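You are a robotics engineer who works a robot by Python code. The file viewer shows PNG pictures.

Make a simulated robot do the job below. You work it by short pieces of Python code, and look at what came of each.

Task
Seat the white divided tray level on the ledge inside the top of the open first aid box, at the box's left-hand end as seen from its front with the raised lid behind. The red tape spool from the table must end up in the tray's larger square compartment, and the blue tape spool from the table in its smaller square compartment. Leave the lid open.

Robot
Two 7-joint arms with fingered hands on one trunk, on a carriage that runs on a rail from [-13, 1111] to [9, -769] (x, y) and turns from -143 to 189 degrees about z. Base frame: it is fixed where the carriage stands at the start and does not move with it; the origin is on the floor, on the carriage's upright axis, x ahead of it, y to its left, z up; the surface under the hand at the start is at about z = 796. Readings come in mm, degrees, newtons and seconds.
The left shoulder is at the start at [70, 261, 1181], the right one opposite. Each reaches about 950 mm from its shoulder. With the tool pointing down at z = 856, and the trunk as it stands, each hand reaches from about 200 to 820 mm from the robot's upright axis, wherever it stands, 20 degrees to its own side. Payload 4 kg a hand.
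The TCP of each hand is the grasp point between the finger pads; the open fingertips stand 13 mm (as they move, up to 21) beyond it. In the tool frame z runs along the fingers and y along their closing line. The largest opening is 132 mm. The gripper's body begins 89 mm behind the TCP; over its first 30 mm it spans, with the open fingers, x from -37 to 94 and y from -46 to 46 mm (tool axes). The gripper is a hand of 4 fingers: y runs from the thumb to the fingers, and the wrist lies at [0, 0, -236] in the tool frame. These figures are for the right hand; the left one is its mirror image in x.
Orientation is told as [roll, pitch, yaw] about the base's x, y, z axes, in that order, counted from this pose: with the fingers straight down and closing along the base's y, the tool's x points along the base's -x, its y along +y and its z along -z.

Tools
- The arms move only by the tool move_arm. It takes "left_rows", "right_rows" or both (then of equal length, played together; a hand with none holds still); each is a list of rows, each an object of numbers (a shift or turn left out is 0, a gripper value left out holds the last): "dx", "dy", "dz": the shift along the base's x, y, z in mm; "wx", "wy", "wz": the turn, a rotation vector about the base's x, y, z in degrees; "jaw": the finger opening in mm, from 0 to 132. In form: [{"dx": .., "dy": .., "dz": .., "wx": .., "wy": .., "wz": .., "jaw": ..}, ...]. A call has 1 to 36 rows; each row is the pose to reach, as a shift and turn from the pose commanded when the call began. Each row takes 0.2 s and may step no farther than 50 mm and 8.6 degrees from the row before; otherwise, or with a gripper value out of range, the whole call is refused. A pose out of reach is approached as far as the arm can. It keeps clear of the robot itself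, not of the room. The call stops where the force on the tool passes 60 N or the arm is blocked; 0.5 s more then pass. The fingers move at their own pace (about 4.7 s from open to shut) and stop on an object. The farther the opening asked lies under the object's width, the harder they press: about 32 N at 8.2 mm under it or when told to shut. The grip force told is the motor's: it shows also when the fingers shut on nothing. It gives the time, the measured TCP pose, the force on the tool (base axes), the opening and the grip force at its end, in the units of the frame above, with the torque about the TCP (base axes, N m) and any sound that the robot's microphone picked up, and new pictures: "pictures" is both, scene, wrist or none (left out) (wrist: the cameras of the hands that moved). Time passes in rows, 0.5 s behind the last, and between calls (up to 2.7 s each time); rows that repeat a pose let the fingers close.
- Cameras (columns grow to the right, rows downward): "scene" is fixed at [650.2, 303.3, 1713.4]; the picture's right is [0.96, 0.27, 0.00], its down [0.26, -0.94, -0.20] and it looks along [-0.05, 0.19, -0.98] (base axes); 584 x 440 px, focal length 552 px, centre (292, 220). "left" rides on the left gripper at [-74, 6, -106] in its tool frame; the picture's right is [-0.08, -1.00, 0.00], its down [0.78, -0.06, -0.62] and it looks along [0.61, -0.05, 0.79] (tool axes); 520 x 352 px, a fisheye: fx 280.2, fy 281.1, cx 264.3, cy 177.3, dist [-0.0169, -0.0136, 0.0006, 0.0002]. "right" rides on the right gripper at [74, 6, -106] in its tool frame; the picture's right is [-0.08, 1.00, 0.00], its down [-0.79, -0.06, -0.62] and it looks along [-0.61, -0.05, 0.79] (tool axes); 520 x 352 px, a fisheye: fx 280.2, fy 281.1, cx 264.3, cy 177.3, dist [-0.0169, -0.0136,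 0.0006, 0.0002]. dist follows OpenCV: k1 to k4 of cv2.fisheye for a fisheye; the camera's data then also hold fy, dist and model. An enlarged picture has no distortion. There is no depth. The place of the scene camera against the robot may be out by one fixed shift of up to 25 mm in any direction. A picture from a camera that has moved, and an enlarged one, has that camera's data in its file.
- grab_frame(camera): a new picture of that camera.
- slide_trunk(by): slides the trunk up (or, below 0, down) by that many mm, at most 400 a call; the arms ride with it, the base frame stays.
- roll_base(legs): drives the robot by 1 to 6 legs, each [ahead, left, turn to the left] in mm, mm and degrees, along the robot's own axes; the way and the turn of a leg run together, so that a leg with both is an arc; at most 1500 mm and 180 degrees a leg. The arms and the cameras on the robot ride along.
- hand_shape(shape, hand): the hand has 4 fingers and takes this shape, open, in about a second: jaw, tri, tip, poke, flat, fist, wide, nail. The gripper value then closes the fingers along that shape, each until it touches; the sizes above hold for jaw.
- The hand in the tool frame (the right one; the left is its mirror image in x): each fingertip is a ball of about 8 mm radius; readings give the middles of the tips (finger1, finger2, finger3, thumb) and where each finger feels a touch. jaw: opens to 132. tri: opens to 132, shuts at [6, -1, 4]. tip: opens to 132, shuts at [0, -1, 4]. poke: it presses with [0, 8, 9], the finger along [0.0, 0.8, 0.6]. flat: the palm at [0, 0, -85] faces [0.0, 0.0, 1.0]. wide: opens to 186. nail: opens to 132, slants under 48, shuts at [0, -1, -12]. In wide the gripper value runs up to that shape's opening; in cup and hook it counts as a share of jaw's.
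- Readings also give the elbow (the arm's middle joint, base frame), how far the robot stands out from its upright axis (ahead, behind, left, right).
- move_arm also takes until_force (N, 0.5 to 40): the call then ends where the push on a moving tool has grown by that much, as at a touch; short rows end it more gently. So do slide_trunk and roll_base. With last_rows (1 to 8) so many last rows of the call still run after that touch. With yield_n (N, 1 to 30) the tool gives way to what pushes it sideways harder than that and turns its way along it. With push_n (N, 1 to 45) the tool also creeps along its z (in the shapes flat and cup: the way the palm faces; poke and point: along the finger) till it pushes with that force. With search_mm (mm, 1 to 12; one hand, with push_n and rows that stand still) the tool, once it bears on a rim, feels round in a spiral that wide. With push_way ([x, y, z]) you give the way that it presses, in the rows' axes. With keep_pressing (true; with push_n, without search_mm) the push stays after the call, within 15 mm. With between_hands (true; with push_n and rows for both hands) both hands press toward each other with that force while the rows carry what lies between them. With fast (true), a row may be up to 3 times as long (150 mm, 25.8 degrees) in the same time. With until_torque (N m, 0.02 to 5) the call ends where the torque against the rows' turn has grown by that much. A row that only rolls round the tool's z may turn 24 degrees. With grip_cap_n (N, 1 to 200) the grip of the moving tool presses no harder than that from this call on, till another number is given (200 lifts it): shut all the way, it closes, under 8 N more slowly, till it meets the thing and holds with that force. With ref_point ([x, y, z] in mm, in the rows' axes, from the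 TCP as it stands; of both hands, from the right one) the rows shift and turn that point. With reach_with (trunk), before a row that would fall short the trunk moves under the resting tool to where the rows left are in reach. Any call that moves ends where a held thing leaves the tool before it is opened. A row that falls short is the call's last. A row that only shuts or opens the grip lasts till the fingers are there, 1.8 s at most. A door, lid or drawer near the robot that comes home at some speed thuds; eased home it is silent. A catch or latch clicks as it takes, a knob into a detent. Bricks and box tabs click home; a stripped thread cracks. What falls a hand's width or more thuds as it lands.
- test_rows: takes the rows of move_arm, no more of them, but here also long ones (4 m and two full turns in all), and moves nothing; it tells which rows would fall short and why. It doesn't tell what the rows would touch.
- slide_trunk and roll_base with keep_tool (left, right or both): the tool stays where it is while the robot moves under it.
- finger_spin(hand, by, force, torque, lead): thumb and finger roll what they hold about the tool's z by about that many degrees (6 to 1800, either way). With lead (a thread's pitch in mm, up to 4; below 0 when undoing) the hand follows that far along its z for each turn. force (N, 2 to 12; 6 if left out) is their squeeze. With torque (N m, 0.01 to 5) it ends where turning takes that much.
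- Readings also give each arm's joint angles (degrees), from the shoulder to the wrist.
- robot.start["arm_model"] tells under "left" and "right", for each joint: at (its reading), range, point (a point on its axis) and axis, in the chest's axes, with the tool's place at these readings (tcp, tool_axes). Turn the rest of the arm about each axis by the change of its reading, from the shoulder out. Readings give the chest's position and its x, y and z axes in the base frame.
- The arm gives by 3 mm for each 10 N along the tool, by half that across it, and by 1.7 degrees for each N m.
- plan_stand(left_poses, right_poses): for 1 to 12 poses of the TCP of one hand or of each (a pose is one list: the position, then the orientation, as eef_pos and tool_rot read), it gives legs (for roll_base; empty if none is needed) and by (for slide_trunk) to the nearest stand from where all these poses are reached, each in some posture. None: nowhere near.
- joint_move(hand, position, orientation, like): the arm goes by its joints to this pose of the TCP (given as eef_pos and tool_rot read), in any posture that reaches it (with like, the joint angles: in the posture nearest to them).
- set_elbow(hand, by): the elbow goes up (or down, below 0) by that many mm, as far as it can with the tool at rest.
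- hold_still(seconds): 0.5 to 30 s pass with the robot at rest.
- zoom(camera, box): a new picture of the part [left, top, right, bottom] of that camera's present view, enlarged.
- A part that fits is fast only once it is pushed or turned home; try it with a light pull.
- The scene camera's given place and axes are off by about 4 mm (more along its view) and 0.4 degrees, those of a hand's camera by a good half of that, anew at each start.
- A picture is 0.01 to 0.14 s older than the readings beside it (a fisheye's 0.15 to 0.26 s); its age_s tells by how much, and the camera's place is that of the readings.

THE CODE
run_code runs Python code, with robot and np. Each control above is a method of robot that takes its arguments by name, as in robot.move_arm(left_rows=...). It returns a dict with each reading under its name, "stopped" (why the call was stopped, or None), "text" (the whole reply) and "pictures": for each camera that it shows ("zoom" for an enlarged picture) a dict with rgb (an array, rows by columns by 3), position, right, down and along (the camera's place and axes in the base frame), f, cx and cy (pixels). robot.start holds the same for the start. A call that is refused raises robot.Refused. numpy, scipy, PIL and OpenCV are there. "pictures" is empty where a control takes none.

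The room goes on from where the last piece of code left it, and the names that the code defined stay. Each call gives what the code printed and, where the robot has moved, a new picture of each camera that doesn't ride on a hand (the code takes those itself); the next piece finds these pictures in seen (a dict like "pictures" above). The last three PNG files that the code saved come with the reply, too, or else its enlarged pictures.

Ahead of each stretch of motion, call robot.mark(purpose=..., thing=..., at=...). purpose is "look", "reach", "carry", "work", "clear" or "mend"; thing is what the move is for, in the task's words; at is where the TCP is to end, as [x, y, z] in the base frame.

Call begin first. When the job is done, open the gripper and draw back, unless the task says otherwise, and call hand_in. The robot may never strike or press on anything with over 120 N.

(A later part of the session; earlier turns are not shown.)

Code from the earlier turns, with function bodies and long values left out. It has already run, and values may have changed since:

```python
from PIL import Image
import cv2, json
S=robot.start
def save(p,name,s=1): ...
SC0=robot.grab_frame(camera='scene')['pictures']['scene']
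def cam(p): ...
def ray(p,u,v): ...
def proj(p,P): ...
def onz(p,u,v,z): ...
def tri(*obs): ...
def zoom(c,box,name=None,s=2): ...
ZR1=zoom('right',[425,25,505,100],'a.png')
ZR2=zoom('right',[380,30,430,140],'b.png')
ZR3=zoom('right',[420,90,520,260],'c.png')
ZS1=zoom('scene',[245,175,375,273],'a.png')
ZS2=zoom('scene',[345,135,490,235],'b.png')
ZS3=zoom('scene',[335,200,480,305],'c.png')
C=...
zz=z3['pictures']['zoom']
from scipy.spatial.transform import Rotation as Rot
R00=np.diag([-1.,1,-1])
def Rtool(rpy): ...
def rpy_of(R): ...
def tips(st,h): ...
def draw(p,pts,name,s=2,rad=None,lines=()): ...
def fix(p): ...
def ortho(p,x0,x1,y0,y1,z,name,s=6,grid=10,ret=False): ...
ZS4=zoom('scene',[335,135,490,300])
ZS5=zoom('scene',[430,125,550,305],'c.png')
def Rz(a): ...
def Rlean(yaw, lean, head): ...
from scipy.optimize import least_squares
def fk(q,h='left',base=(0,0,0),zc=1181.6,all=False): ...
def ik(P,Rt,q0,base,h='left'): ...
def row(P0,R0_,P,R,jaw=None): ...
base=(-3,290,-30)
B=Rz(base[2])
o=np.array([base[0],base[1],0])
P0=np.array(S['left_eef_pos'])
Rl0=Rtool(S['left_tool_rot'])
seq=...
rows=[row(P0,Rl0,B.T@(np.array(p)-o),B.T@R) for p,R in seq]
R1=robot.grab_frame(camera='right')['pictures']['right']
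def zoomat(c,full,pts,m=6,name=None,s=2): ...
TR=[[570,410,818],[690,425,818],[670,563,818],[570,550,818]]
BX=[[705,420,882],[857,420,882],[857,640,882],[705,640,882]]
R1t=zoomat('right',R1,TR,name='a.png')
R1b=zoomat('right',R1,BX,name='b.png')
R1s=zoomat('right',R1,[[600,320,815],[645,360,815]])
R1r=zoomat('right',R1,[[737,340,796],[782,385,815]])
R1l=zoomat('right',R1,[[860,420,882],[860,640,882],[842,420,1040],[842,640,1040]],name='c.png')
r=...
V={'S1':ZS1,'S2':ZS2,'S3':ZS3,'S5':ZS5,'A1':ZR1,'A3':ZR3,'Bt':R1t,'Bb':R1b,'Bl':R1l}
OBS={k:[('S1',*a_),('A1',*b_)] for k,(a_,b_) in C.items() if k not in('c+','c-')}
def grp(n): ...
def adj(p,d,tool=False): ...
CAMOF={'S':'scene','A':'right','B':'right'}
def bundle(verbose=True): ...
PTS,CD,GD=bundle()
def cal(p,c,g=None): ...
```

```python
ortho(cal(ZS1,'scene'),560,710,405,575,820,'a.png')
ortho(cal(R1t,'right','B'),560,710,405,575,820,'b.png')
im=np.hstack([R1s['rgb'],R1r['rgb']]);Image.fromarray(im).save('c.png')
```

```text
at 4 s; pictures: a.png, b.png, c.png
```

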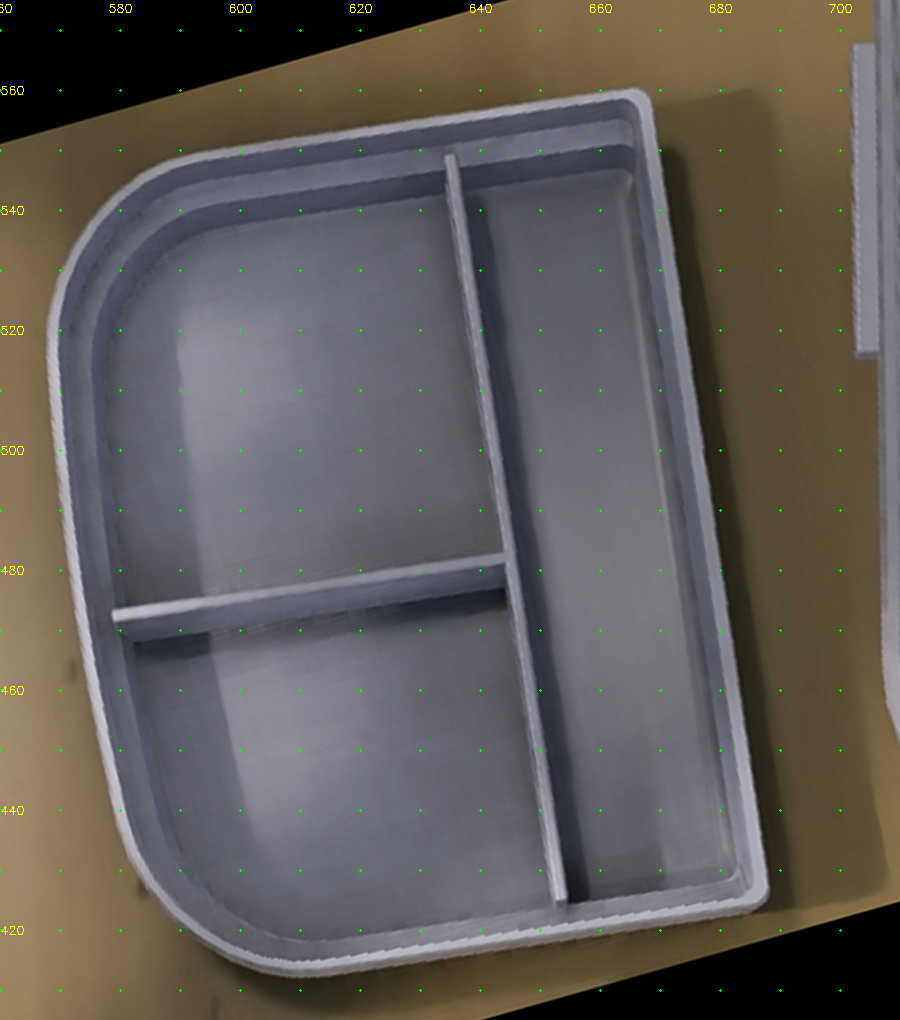

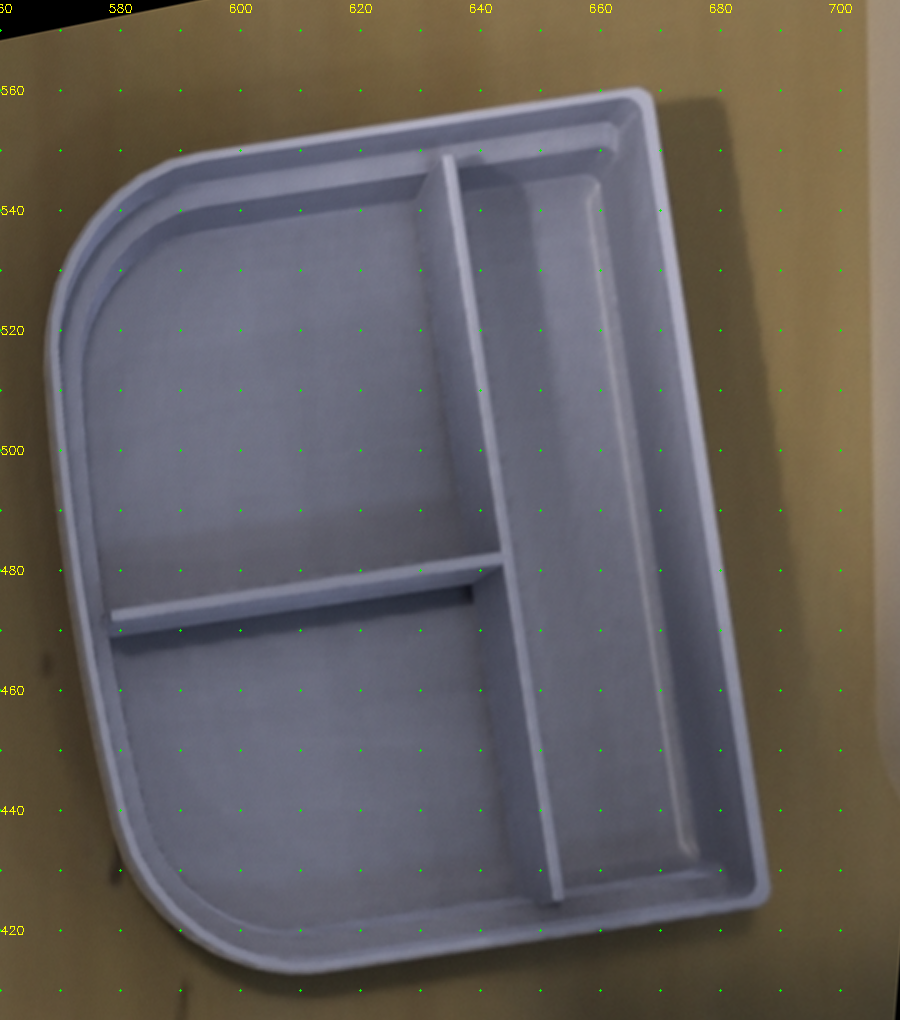

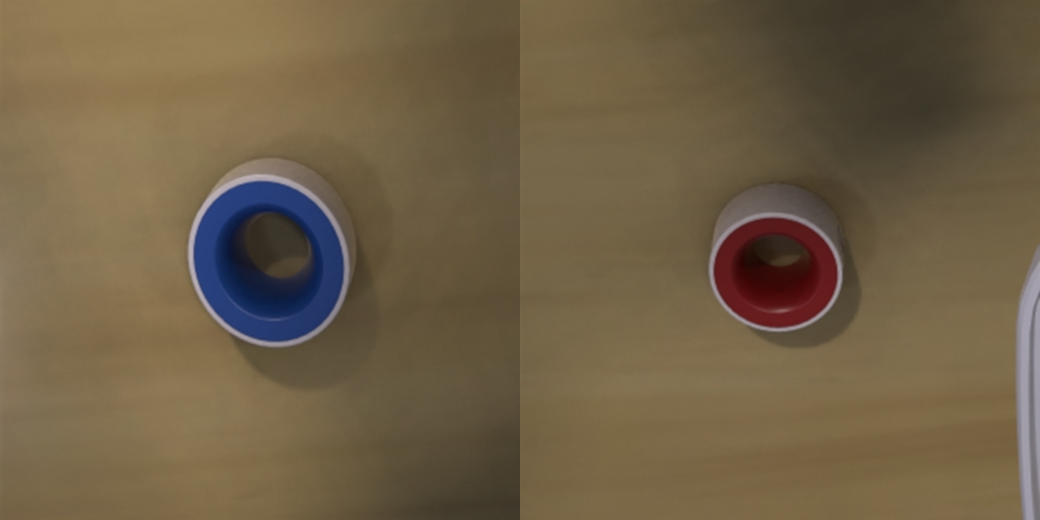

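```python
V['S6']=zz;V['A2']=ZR2;V['Bs']=R1s;V['Br']=R1r
OBS['blue']=[('S6',203,391),('A2',494,284),('Bs',2*269,2*260.5)]
OBS['red']=[('S6',924,481),('Br',2*(775.5-520),2*272.5)]
PTS,CD,GD=bundle(False);print(PTS['blue'],PTS['red'])
print(onz(cal(zz,'scene'),58,195.5,PTS['blue'][2])-onz(cal(zz,'scene'),145,195.5,PTS['blue'][2]))
def brief(r,h='left'):
    print('t',r['time_s'],'stop',r['stopped'],'pos',r[h+'_eef_pos'],'rot',r[h+'_tool_rot'],'F',r[h+'_contact_force'],'M',r[h+'_moment'],'w',r[h+'_width'],'g',r[h+'_gripper_force'])
    print('  tips',r[h+'_fingertips'],'q',r[h+'_joint angles'],{k:v for k,v in r.items() if k not in S and 'right' not in k})
robot.mark(purpose='reach',thing='white divided tray',at=[625,479,815])
st=robot.hand_shape(shape='tri',hand='left');brief(st)
print(fk(st['left_joint angles'],base=(-3.5,291.5,-30.5),zc=1181)[0])
```

```text
[620.21 341.22 813.7 ] [756.78 361.94 812.43]
[-31.8   -8.97   0.  ]
t 5.2 stop None pos [483.3, 474.1, 1080.9] rot [0.0, 0.0, -30.5] F [-0.3, -0.3, 0.4] M [0.04, 0.01, 0.04] w 131.8 g 0.2
  tips [[-23.4, 73.9, 4.7], [-0.2, 73.5, 4.3], [23.6, 101.3, -11.0], [0.6, -75.8, 3.8]] q [5.4, 97.6, 14.6, 125.4, -71.9, 101.6, -52.1] {}
[ 483.63  473.68 1080.24]
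at 5 s; pictures: scene
```

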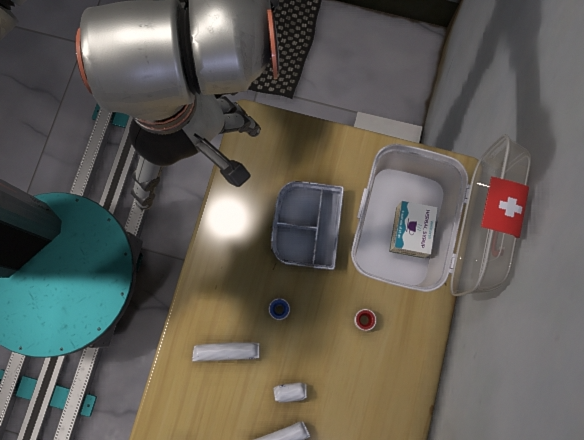

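```python
from scipy.spatial.transform import Slerp
CP=np.array([483.2,473.4,1080.4]);CR=Rz(-30.5)@R00
LOG=[]
def send(poses,jaws=None,**kw):
    global CP,CR,st
    rows=[row(CP,CR,P,R,None if jaws is None else jaws[i]) for i,(P,R) in enumerate(poses)]
    # keep rotation vectors continuous past 180 deg
    prev=np.zeros(3)
    for r_ in rows:
        w=np.array([r_['wx'],r_['wy'],r_['wz']]);n=np.linalg.norm(w)
        if n>90:
            w2=w*(n-360)/n
            if np.linalg.norm(w2-prev)<np.linalg.norm(w-prev): w=w2
        r_['wx'],r_['wy'],r_['wz']=map(float,w);prev=w
    st=robot.move_arm(left_rows=rows,**kw)
    if st['stopped'] or 'yield_n' in kw or 'push_n' in kw:
        CP=np.array(st['left_eef_pos']);CR=Rtool(st['left_tool_rot'])
    else: CP=np.array(poses[-1][0],float);CR=poses[-1][1]
    LOG.append((CP.copy(),CR.copy(),st));brief(st);print('  cmd',CP,rpy_of(CR))
    return st
def ease(n,a=0.2):
    t=(np.arange(n)+.5)/n;v=np.minimum(1,np.minimum(t,1-t)/a+0.15);return np.cumsum(v)/v.sum()
def bez(ctrl,s):
    from scipy.special import comb
    c=np.array(ctrl,float);k=len(c)-1;t=np.linspace(0,1,400)[:,None]
    Q=sum(comb(k,i)*t**i*(1-t)**(k-i)*c[i] for i in range(k+1))
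    L=np.r_[0,np.cumsum(np.linalg.norm(np.diff(Q,axis=0),axis=1))];L/=L[-1]
    return np.stack([np.interp(s,L,Q[:,j]) for j in range(3)],1)
TO=np.array([678.6,492.45,820]);TY=8.3
G=TO+Rz(TY)@np.array([-55,-5.2-1,0]);print(G)
n=30;s=ease(n,0.12)
Q=bez([CP,[G[0]-30,G[1],1040],[G[0],G[1],960],[G[0],G[1],862]],s)
yaws=-30.5+s*(188.3+30.5);print(np.diff(yaws).max())
poses=[(Q[i],Rz(yaws[i])@R00) for i in range(n)]
send(poses,jaws=[max(26,132-6*(i+1)) for i in range(n)])
L1=robot.grab_frame(camera='left')['pictures']['left'];save(L1,'a.png',2)
L1t=zoomat('left',L1,TR,name='b.png')
L1b=zoomat('left',L1,BX,name='c.png')
```

```text
[625.07 478.38 820.  ]
7.985401459854046
t 11.6 stop None pos [624.4, 478.3, 862.0] rot [-0.2, 0.1, -171.8] F [-0.9, 0.3, 0.2] M [0.01, 0.0, -0.01] w 25.1 g 0.2
  tips [[-22.7, 20.6, 5.1], [-0.2, 21.3, 4.8], [23.3, 101.8, -12.7], [-0.4, -21.8, 4.5]] q [-38.1, 119.7, 2.5, 102.4, -70.5, 49.1, 145.0] {"left joints allow a turn about the tool's z of": [320.0, -60.0]}
  cmd [625.07 478.38 862.  ] [   0.     0.  -171.7]
at 12 s; pictures: scene, a.png, b.png, c.png
```

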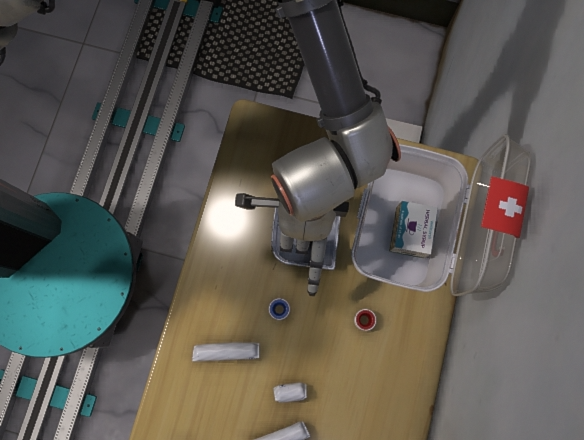

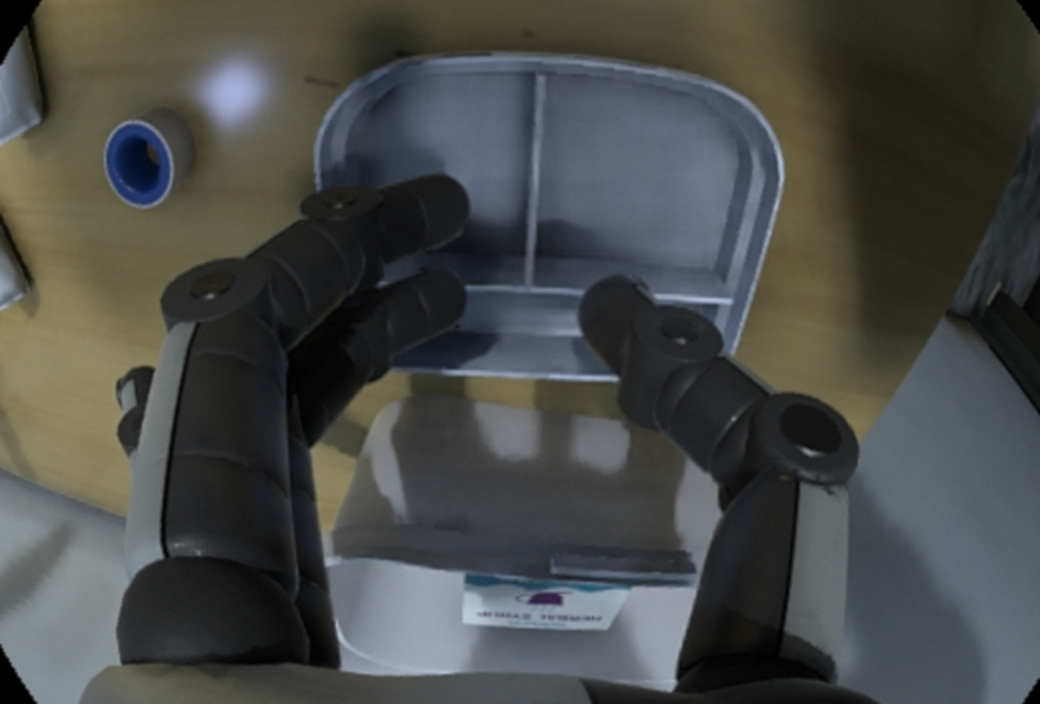

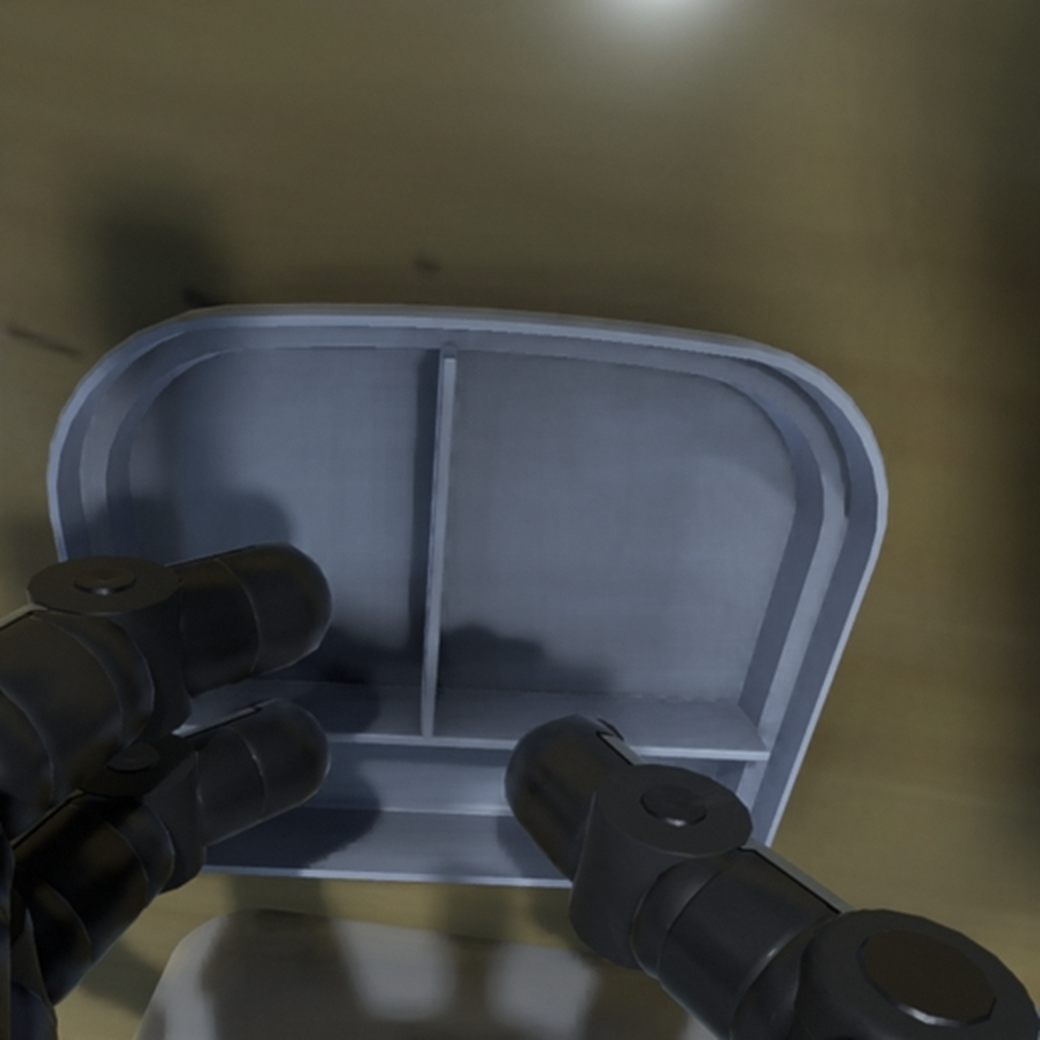

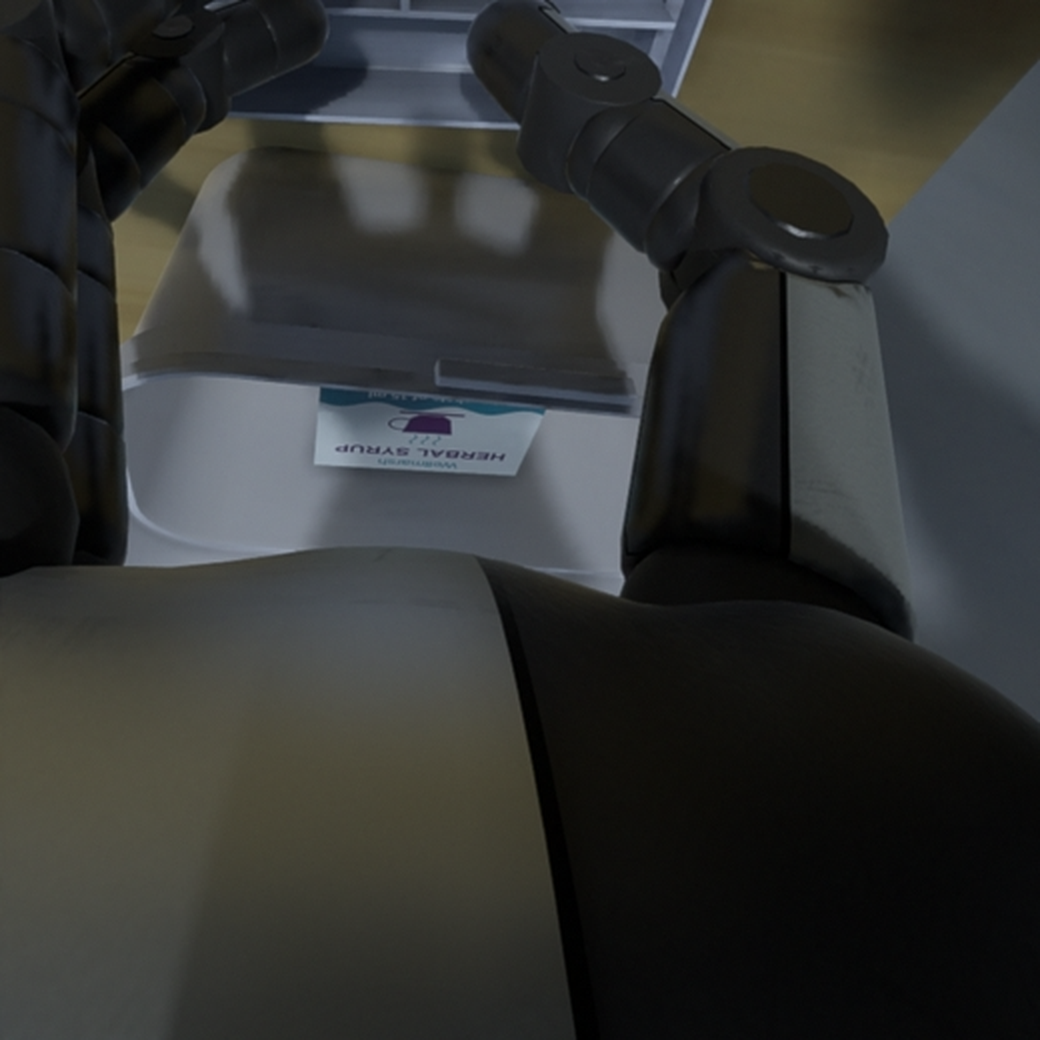

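```python
V['Ct']=L1t;V['Cb']=L1b;V['Cf']=L1;CAMOF['C']='left'
new={'knot1':('Ct',42,342),'knot2':('Ct',427,266),'divend':('Ct',449,358),'junc':('Ct',427,741),'ld+':('Ct',767,755),'sy2':('Cb',516,476),'sy4':('Cb',314,464),'latch-':('Cb',436,373),'latch+':('Cb',632,393),'blue':('Cf',139,163)}
for k,o_ in new.items():
    print(k,onz(V[o_[0]],o_[1]/2,o_[2]/2,PTS[k][2])-PTS[k]);OBS[k].append(o_)
PTS,CD,GD=bundle()
print('wall',onz(cal(SC0,'scene'),446,28,0),onz(cal(SC0,'scene'),423,140,0),onz(cal(SC0,'scene'),447,28,80),onz(cal(SC0,'scene'),425,140,80))
print(st['left_elbow'])
ortho(cal(L1t,'left','C'),560,710,405,575,820,'a.png')
ortho(cal(ZS1,'scene'),560,710,405,575,820,'b.png')
```

```text
knot1 [-0.4 -3.1  0. ]
knot2 [-1.79 -2.69  0.  ]
divend [-2.14 -2.87  0.  ]
junc [-1.93 -1.31  0.  ]
ld+ [-3.47 -1.19  0.  ]
sy2 [-3.02  3.14  0.  ]
sy4 [-1.52  2.44  0.  ]
latch- [ 0.33 -0.5   0.  ]
latch+ [-2.01 -0.42  0.  ]
blue [ 0.05 -0.51  0.  ]
rms 0.5519069697535512 1.898246459376502
{'scene': array([-2.56, -0.7 , 15.66,  0.13,  0.15, -0.46]), 'right': array([-1.34, -0.59,  1.65,  0.1 ,  0.22, -0.19]), 'left': array([ 1.17,  0.32,  1.29,  0.05, -0.35,  0.38])} {'A': array([-0.24,  0.21, -0.17, -0.05,  0.01, -0.  ]), 'B': array([ 0.1 , -0.28,  0.24,  0.07,  0.04, -0.05]), 'C': array([ 0.13,  0.04,  0.05,  0.01, -0.09,  0.09]), 'S': array([-0., -0.,  0.,  0.,  0., -0.])}
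knot1 [592.64 404.41 796.69]
knot2 [568.55 465.88 796.65]
divend [577.4  471.23 818.72]
junc [643.02 481.63 819.31]
ld+ [633.02 548.48 818.32]
ld- [652.15 424.06 817.9 ]
latch+ [696.58 548.18 881.55]
latch- [697.25 500.62 881.5 ]
sy1 [760.57 555.25 847.64]
sy2 [816.69 560.34 848.39]
sy3 [767.17 479.66 847.92]
sy4 [823.89 484.88 847.64]
syb [760.2  555.41 800.37]
syb2 [767.14 479.75 799.62]
red- [ 835.12  494.13 1040.29]
blue [619.64 340.04 813.05]
red [756.08 361.39 811.92]
wall [ 873.9  1431.27    0.  ] [ 890.93 1019.76    0.  ] [ 866.3  1379.18   80.  ] [885.37 987.87  80.  ]
[475.5, 687.5, 1307.2]
at 12 s; pictures: a.png, b.png
```

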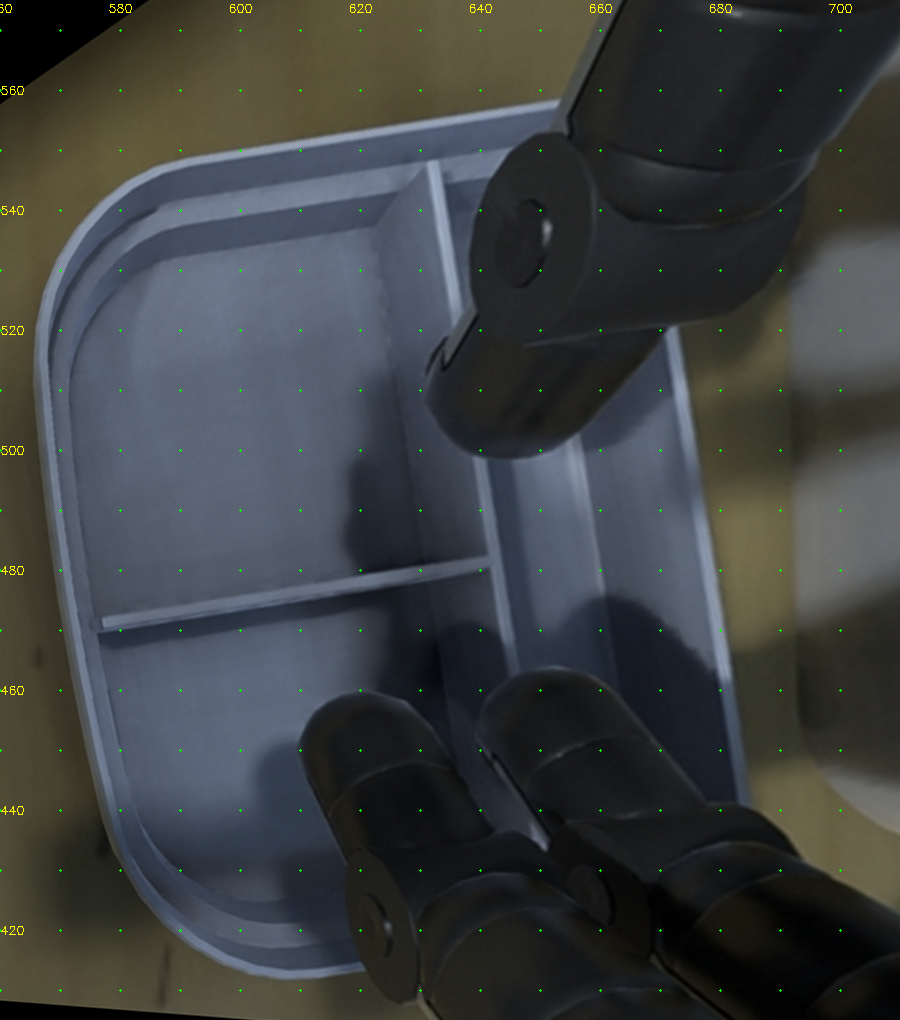

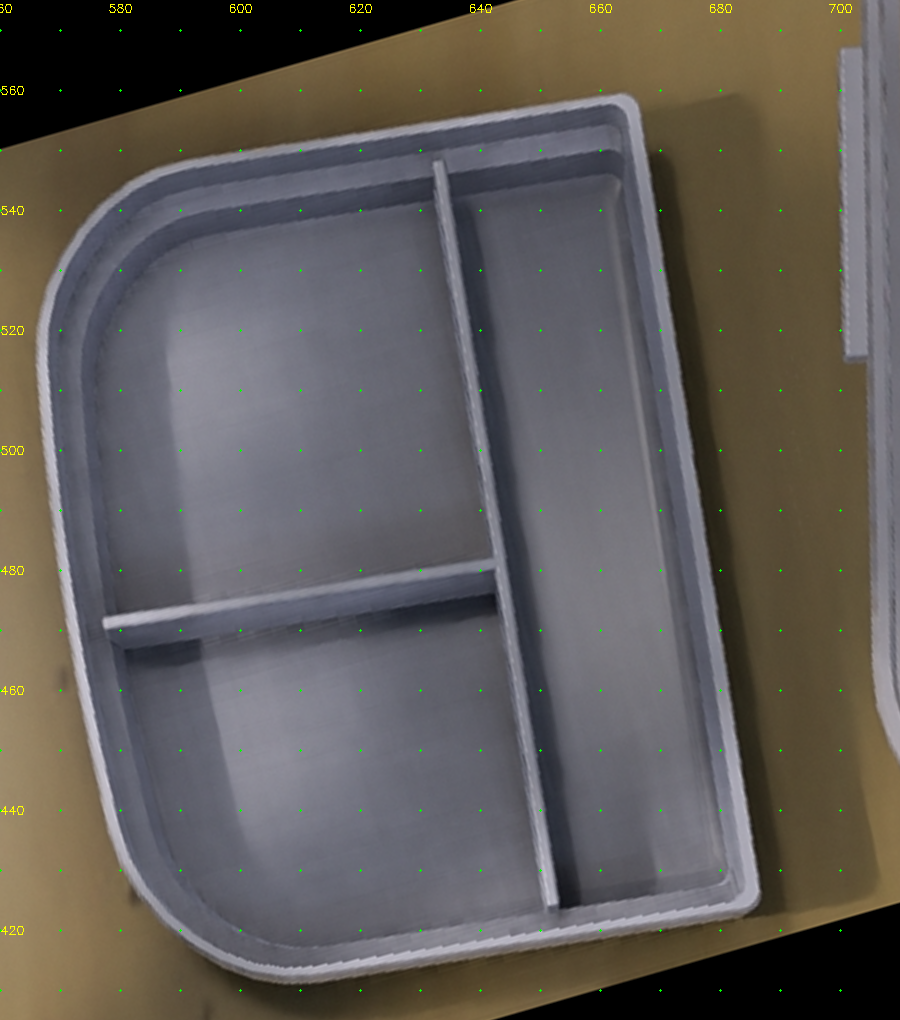

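```python
TO=np.array([676.9,491.7,819.7]);TY=8.6
G=np.array([625.7,477.7,815.0]);RG=Rz(188.6)@R00
robot.mark(purpose='reach',thing='white divided tray',at=G.tolist())
n=6;s=ease(n,0.4)
poses=[(CP+(G-CP)*x,RG) for x in s]+[(G,RG)]
send(poses,jaws=[26,26,26,22,18,14,0])
print(st['text'])
L2=robot.grab_frame(camera='left')['pictures']['left'];save(L2,'a.png',2)
```

```text
t 14.2 stop None pos [625.1, 477.9, 815.6] rot [-0.1, 0.1, -171.4] F [1.0, -0.1, 0.1] M [-0.06, -0.03, -0.01] w 0.0 g 31.8
  tips [[-23.6, 0.2, 3.2], [-0.1, 8.4, 4.8], [22.7, 99.1, -8.4], [-0.3, -7.9, 1.9]] q [-48.0, 121.0, 5.3, 99.7, -70.9, 42.7, 145.8] {'left_touch': [[-21.2, -4.4, 2.6], [1.3, 3.2, 4.8], None, [-1.3, -0.3, 2.0]], "left joints allow a turn about the tool's z of": [320.0, -70.0]}
  cmd [625.7 477.7 815. ] [   0.     0.  -171.4]
time_s: 14.2
left_eef_pos: [625.1, 477.9, 815.6]
left_tool_rot: [-0.1, 0.1, -171.4]
left_contact_force: [1.0, -0.1, 0.1]
left_moment: [-0.06, -0.03, -0.01]
left_width: 0.0
left_gripper_force: 31.8
left_shape: tri
left_fingertips: [[-23.6, 0.2, 3.2], [-0.1, 8.4, 4.8], [22.7, 99.1, -8.4], [-0.3, -7.9, 1.9]]
left_touch: [[-21.2, -4.4, 2.6], [1.3, 3.2, 4.8], -, [-1.3, -0.3, 2.0]]
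left_joint angles: [-48.0, 121.0, 5.3, 99.7, -70.9, 42.7, 145.8]
left_elbow: [494.7, 673.5, 1286.1]
right_eef_pos: [573.4, 83.3, 1137.3]
right_tool_rot: [0.0, 0.0, -30.6]
right_contact_force: [0.8, -1.0, -0.9]
right_moment: [0.0, -0.02, 0.0]
right_width: 132.0
right_gripper_force: 0.0
right_shape: jaw
right_fingertips: [[22.3, 73.5, 4.9], [0.0, 74.2, 4.5], [-22.9, 73.4, 5.0], [0.4, -74.7, 4.1]]
right_joint angles: [96.8, -13.9, -62.8, 58.7, 82.1, -115.2, -17.6]
right_elbow: [284.1, -46.2, 1234.4]
left joints allow a turn about the tool's z of: [320.0, -70.0]
trunk travel left (down, up): [-658.0, 282.0]
robot x, y, heading: [-1.5, 292.3, -30.4]
stands out: [764.0, 638.0, 943.0, 1150.0]
chest position: [-2.7, 291.7, 1180.1]
chest axes: [[0.8607, -0.5091, 0.0], [0.5091, 0.8607, -0.0001], [0.0001, 0.0, 1.0]]
at 14 s; pictures: scene, a.png
```

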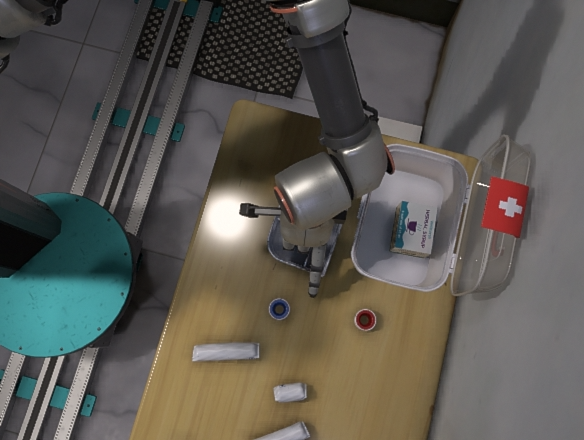

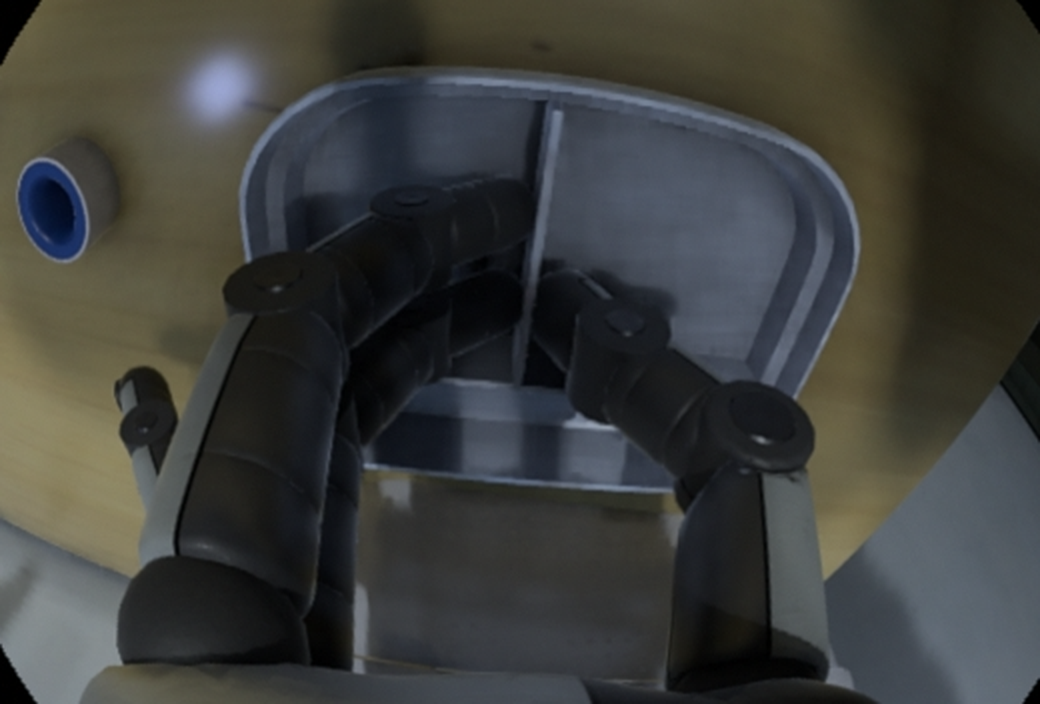

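```python
im=ortho(cal(ZS1,'scene'),560,700,405,575,819.7,None,ret=True).astype(float)
m=((im[...,2]-im[...,0]*0.85)>0).astype(np.uint8)
m=cv2.morphologyEx(m,cv2.MORPH_OPEN,np.ones((5,5)))
cs,_=cv2.findContours(m,cv2.RETR_EXTERNAL,cv2.CHAIN_APPROX_NONE);c=max(cs,key=cv2.contourArea)[:,0].astype(float)
W=np.stack([560+(c[:,0]+.5)/6,575-(c[:,1]+.5)/6,np.full(len(c),819.7)],1)
U=(W-TO)@Rz(TY)
print(U.min(0),U.max(0))
ang=np.degrees(np.arctan2(U[:,1],U[:,0]+53));rad=np.hypot(U[:,1],U[:,0]+53)
A=np.arange(0,181,2.)
rp=np.array([np.median(rad[abs(ang-a_)<0.6]) for a_ in A]);rm=np.array([np.median(rad[abs(-ang-a_)<0.6]) for a_ in A])
print((rp-rm)[::5])
half=np.stack([rp*np.cos(np.radians(A))-53,rp*np.sin(np.radians(A)),0*A],1);print(half[::5,:2].tolist())
TOUT=np.vstack([half,half[::-1]*[1,-1,1]])
TP={k:(PTS[k]-TO)@Rz(TY) for k in('divend','junc','ld+','ld-')};print(TP)
L2t=zoom('left',[110,20,440,260],'b.png')
L2c=zoom('left',[200,40,340,210],'c.png')
def traylines(P,R): return [TOUT@R.T+P,np.array([TP['divend'],TP['junc']])@R.T+P,np.array([TP['ld+'],TP['ld-']])@R.T+P]
draw(cal(L2t,'left'),[],'a.png',lines=traylines(TO,Rz(TY)))
```

```text
[-107.78  -69.91    0.  ] [ 0.3  69.13  0.  ]
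[ 0.    0.06 -0.11 -0.22 -0.42 -0.74 -0.63 -0.47 -0.47 -0.53 -0.75 -0.89
 -0.38  0.    0.16  0.12  0.06  0.06 -0.06]
[[-0.012985286358443204, 0.0], [0.018083193816309517, 9.348518532515838], [-0.12946439441606827, 19.243301230143977], [-0.09357540752782967, 30.54553848032444], [-0.13541187777223485, 44.35865639570014], [-0.2895938430546465, 62.81781590463958], [-13.178146178388758, 68.97347407061152], [-27.888105009184397, 68.99436444698148], [-40.845086895946324, 68.93393770605266], [-52.99999999999999, 68.92051719997687], [-65.14972258167049, 68.90450079082663], [-78.00216697434539, 68.69288919944806], [-90.277009919309, 64.56567513449221], [-99.74538682508268, 55.708982685998315], [-105.27664257028411, 43.86531149991191], [-106.71628453903746, 31.013111338479806], [-107.23415610154444, 19.739618501508925], [-107.58595417514739, 9.624976488794363], [-107.64716179360383, 6.692347177302447e-15]]
{'divend': array([-101.44,   -5.36,   -0.98]), 'junc': array([-35.01,  -4.89,  -0.39]), 'ld+': array([-34.89,  62.7 ,  -1.38]), 'ld-': array([-34.58, -63.18,  -1.8 ])}
at 14 s; pictures: b.png, c.png, a.png
```

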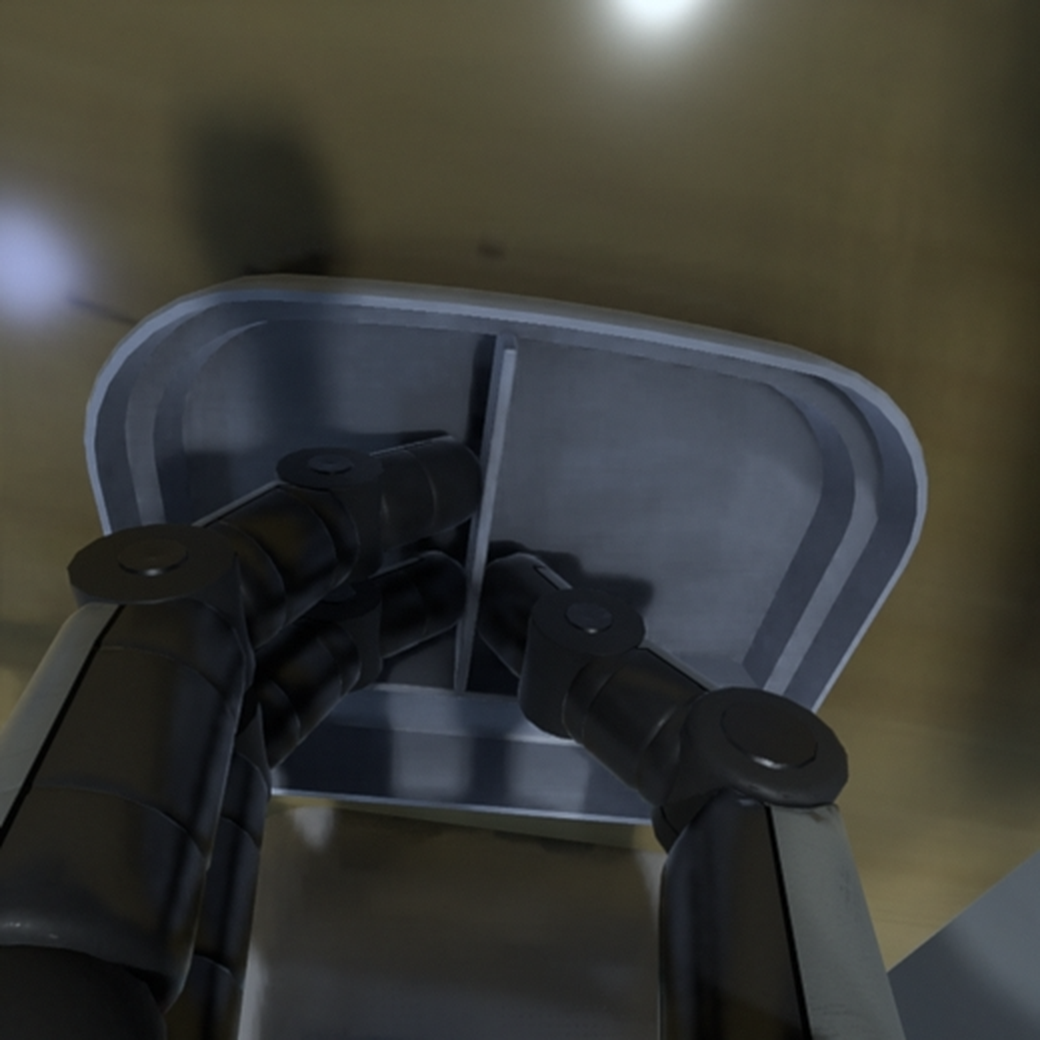

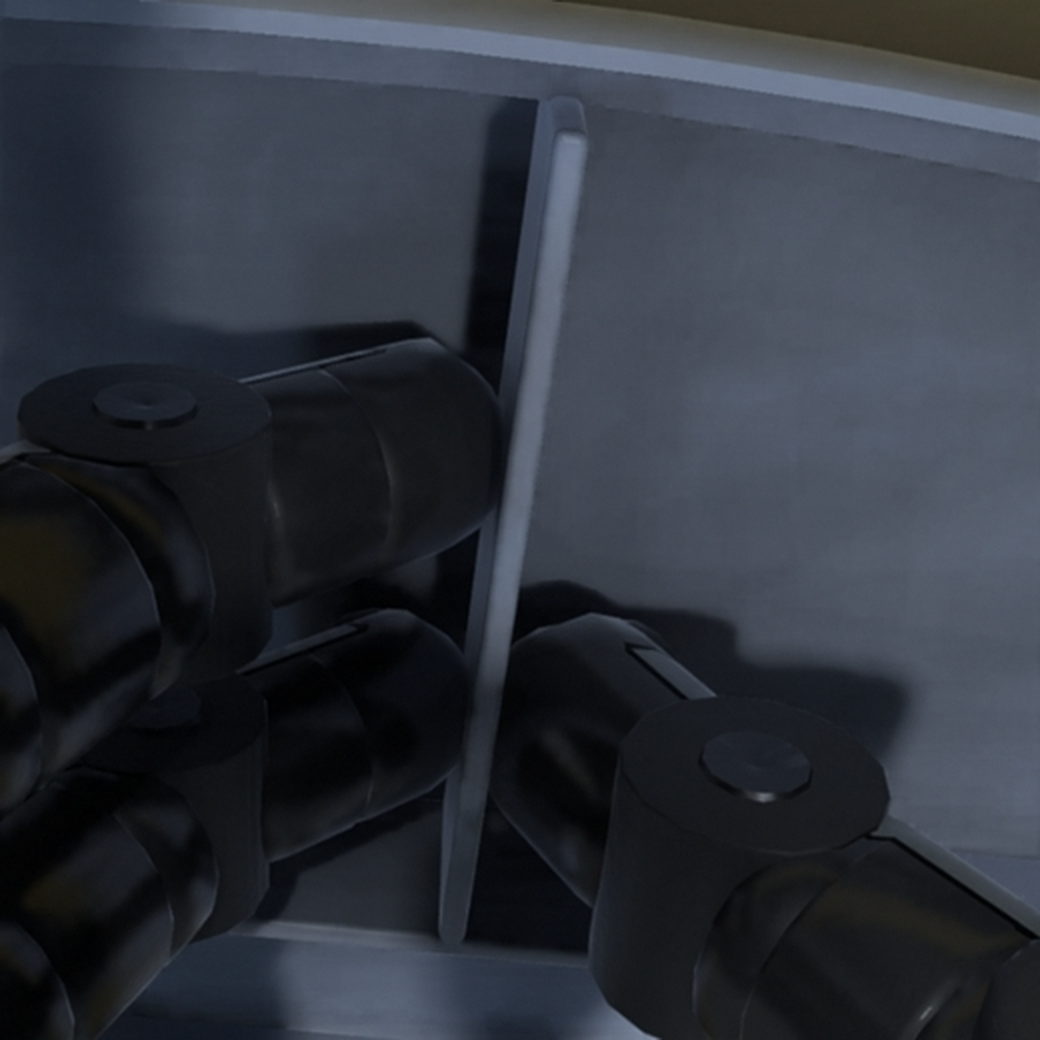

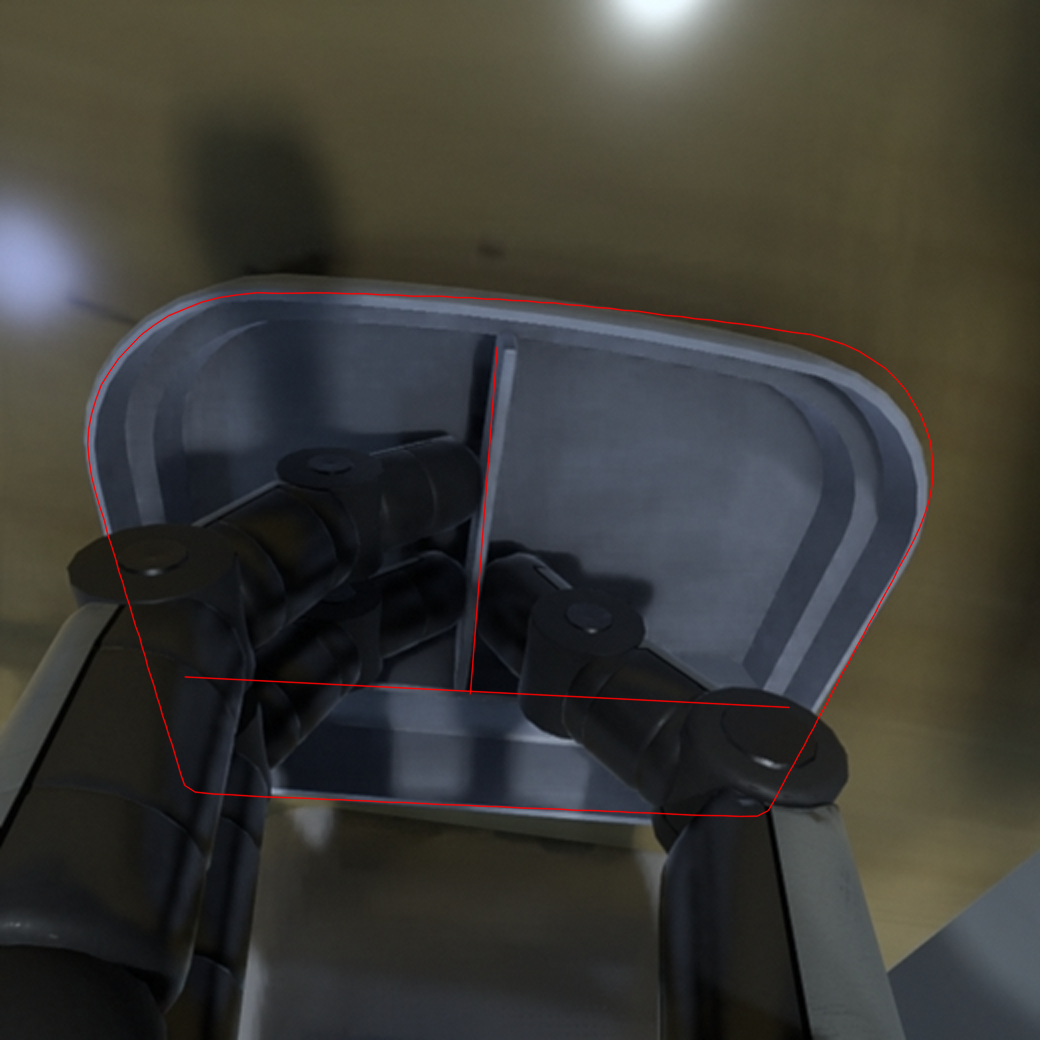

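```python
g=robot.grab_frame(camera='left');print(g['text']);L2=g['pictures']['left']
L2t=zoom('left',[100,10,450,270],'b.png')
S2=zoom('scene',[245,175,375,300],'c.png')
```

```text
taken
at 14 s; pictures: b.png, c.png
```

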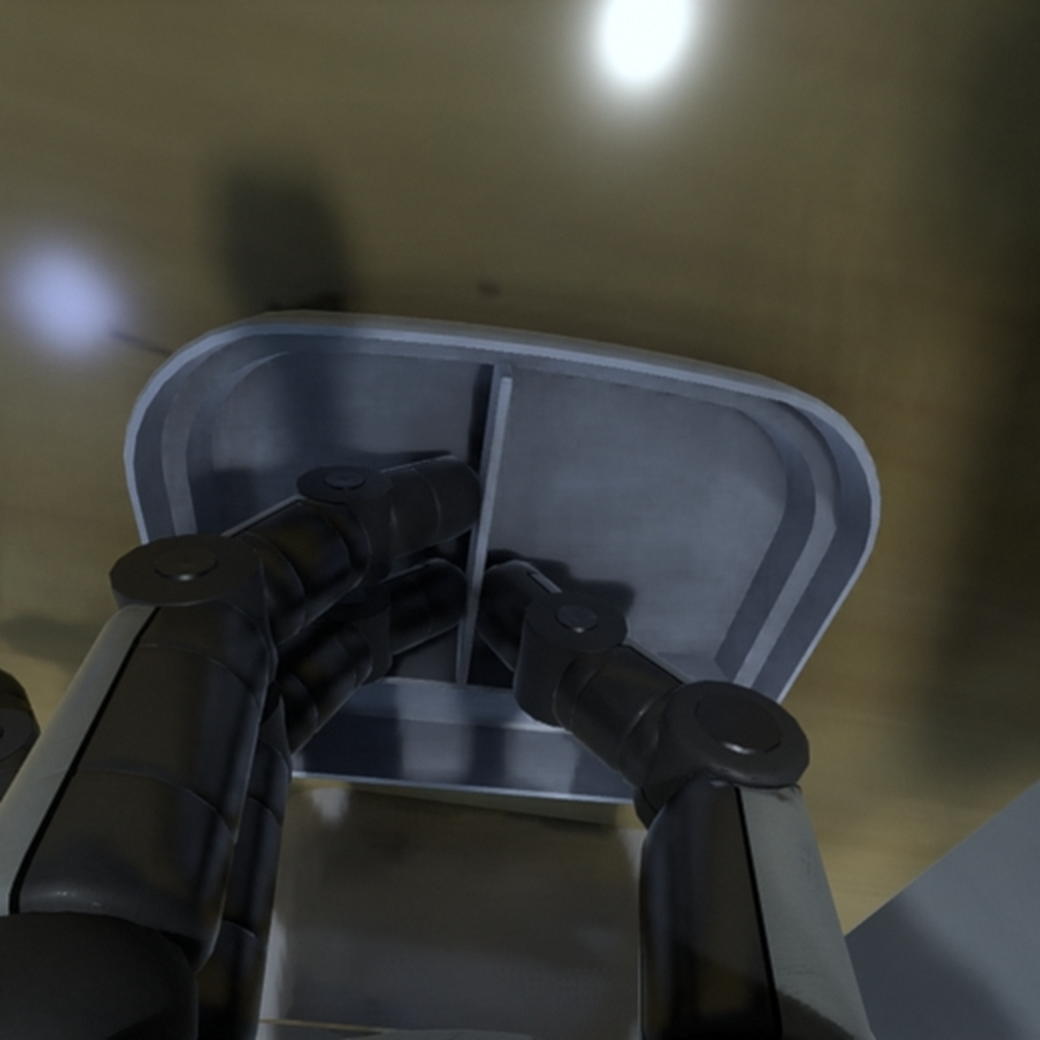

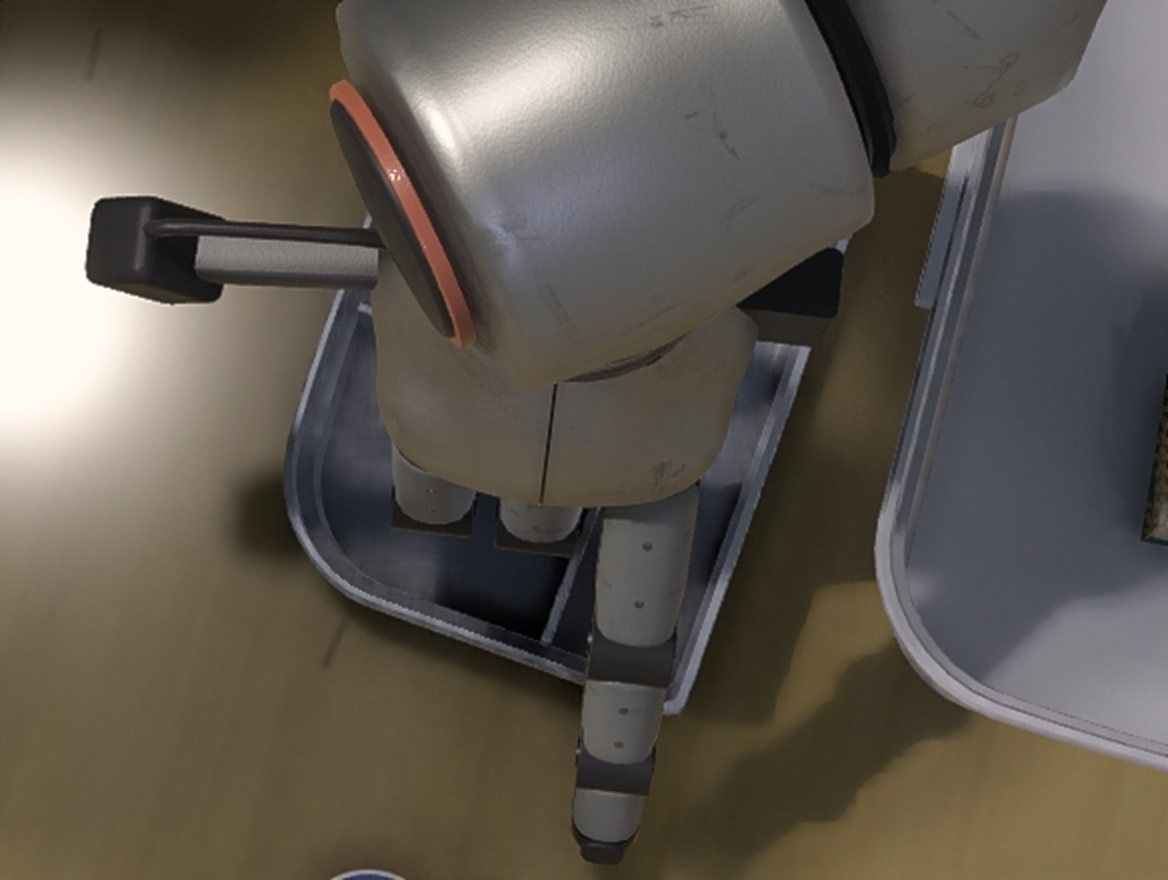

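```python
st=robot.hold_still(seconds=0.5);brief(st)
L2=robot.grab_frame(camera='left')['pictures']['left']
L2t=zoom('left',[100,10,450,270],'b.png')
S2=zoom('scene',[245,175,375,300],'c.png')
```

```text
t 14.7 stop None pos [625.0, 477.8, 815.8] rot [0.0, 0.2, -171.4] F [0.8, -0.4, 0.8] M [-0.06, -0.05, 0.02] w 0.0 g 32.1
  tips [[-23.6, 0.8, 1.6], [-0.1, 8.4, 4.8], [23.5, 90.2, -2.6], [-0.6, -5.2, 2.0]] q [-47.9, 121.0, 5.3, 99.7, -71.0, 42.6, 145.8] {'left_mean force': [0.29, -0.03, 0.44], 'left_touch': [[-21.0, -5.0, 1.9], [1.8, 3.4, 5.2], None, [-1.9, 0.0, 1.2]]}
at 15 s; pictures: scene, b.png, c.png
```

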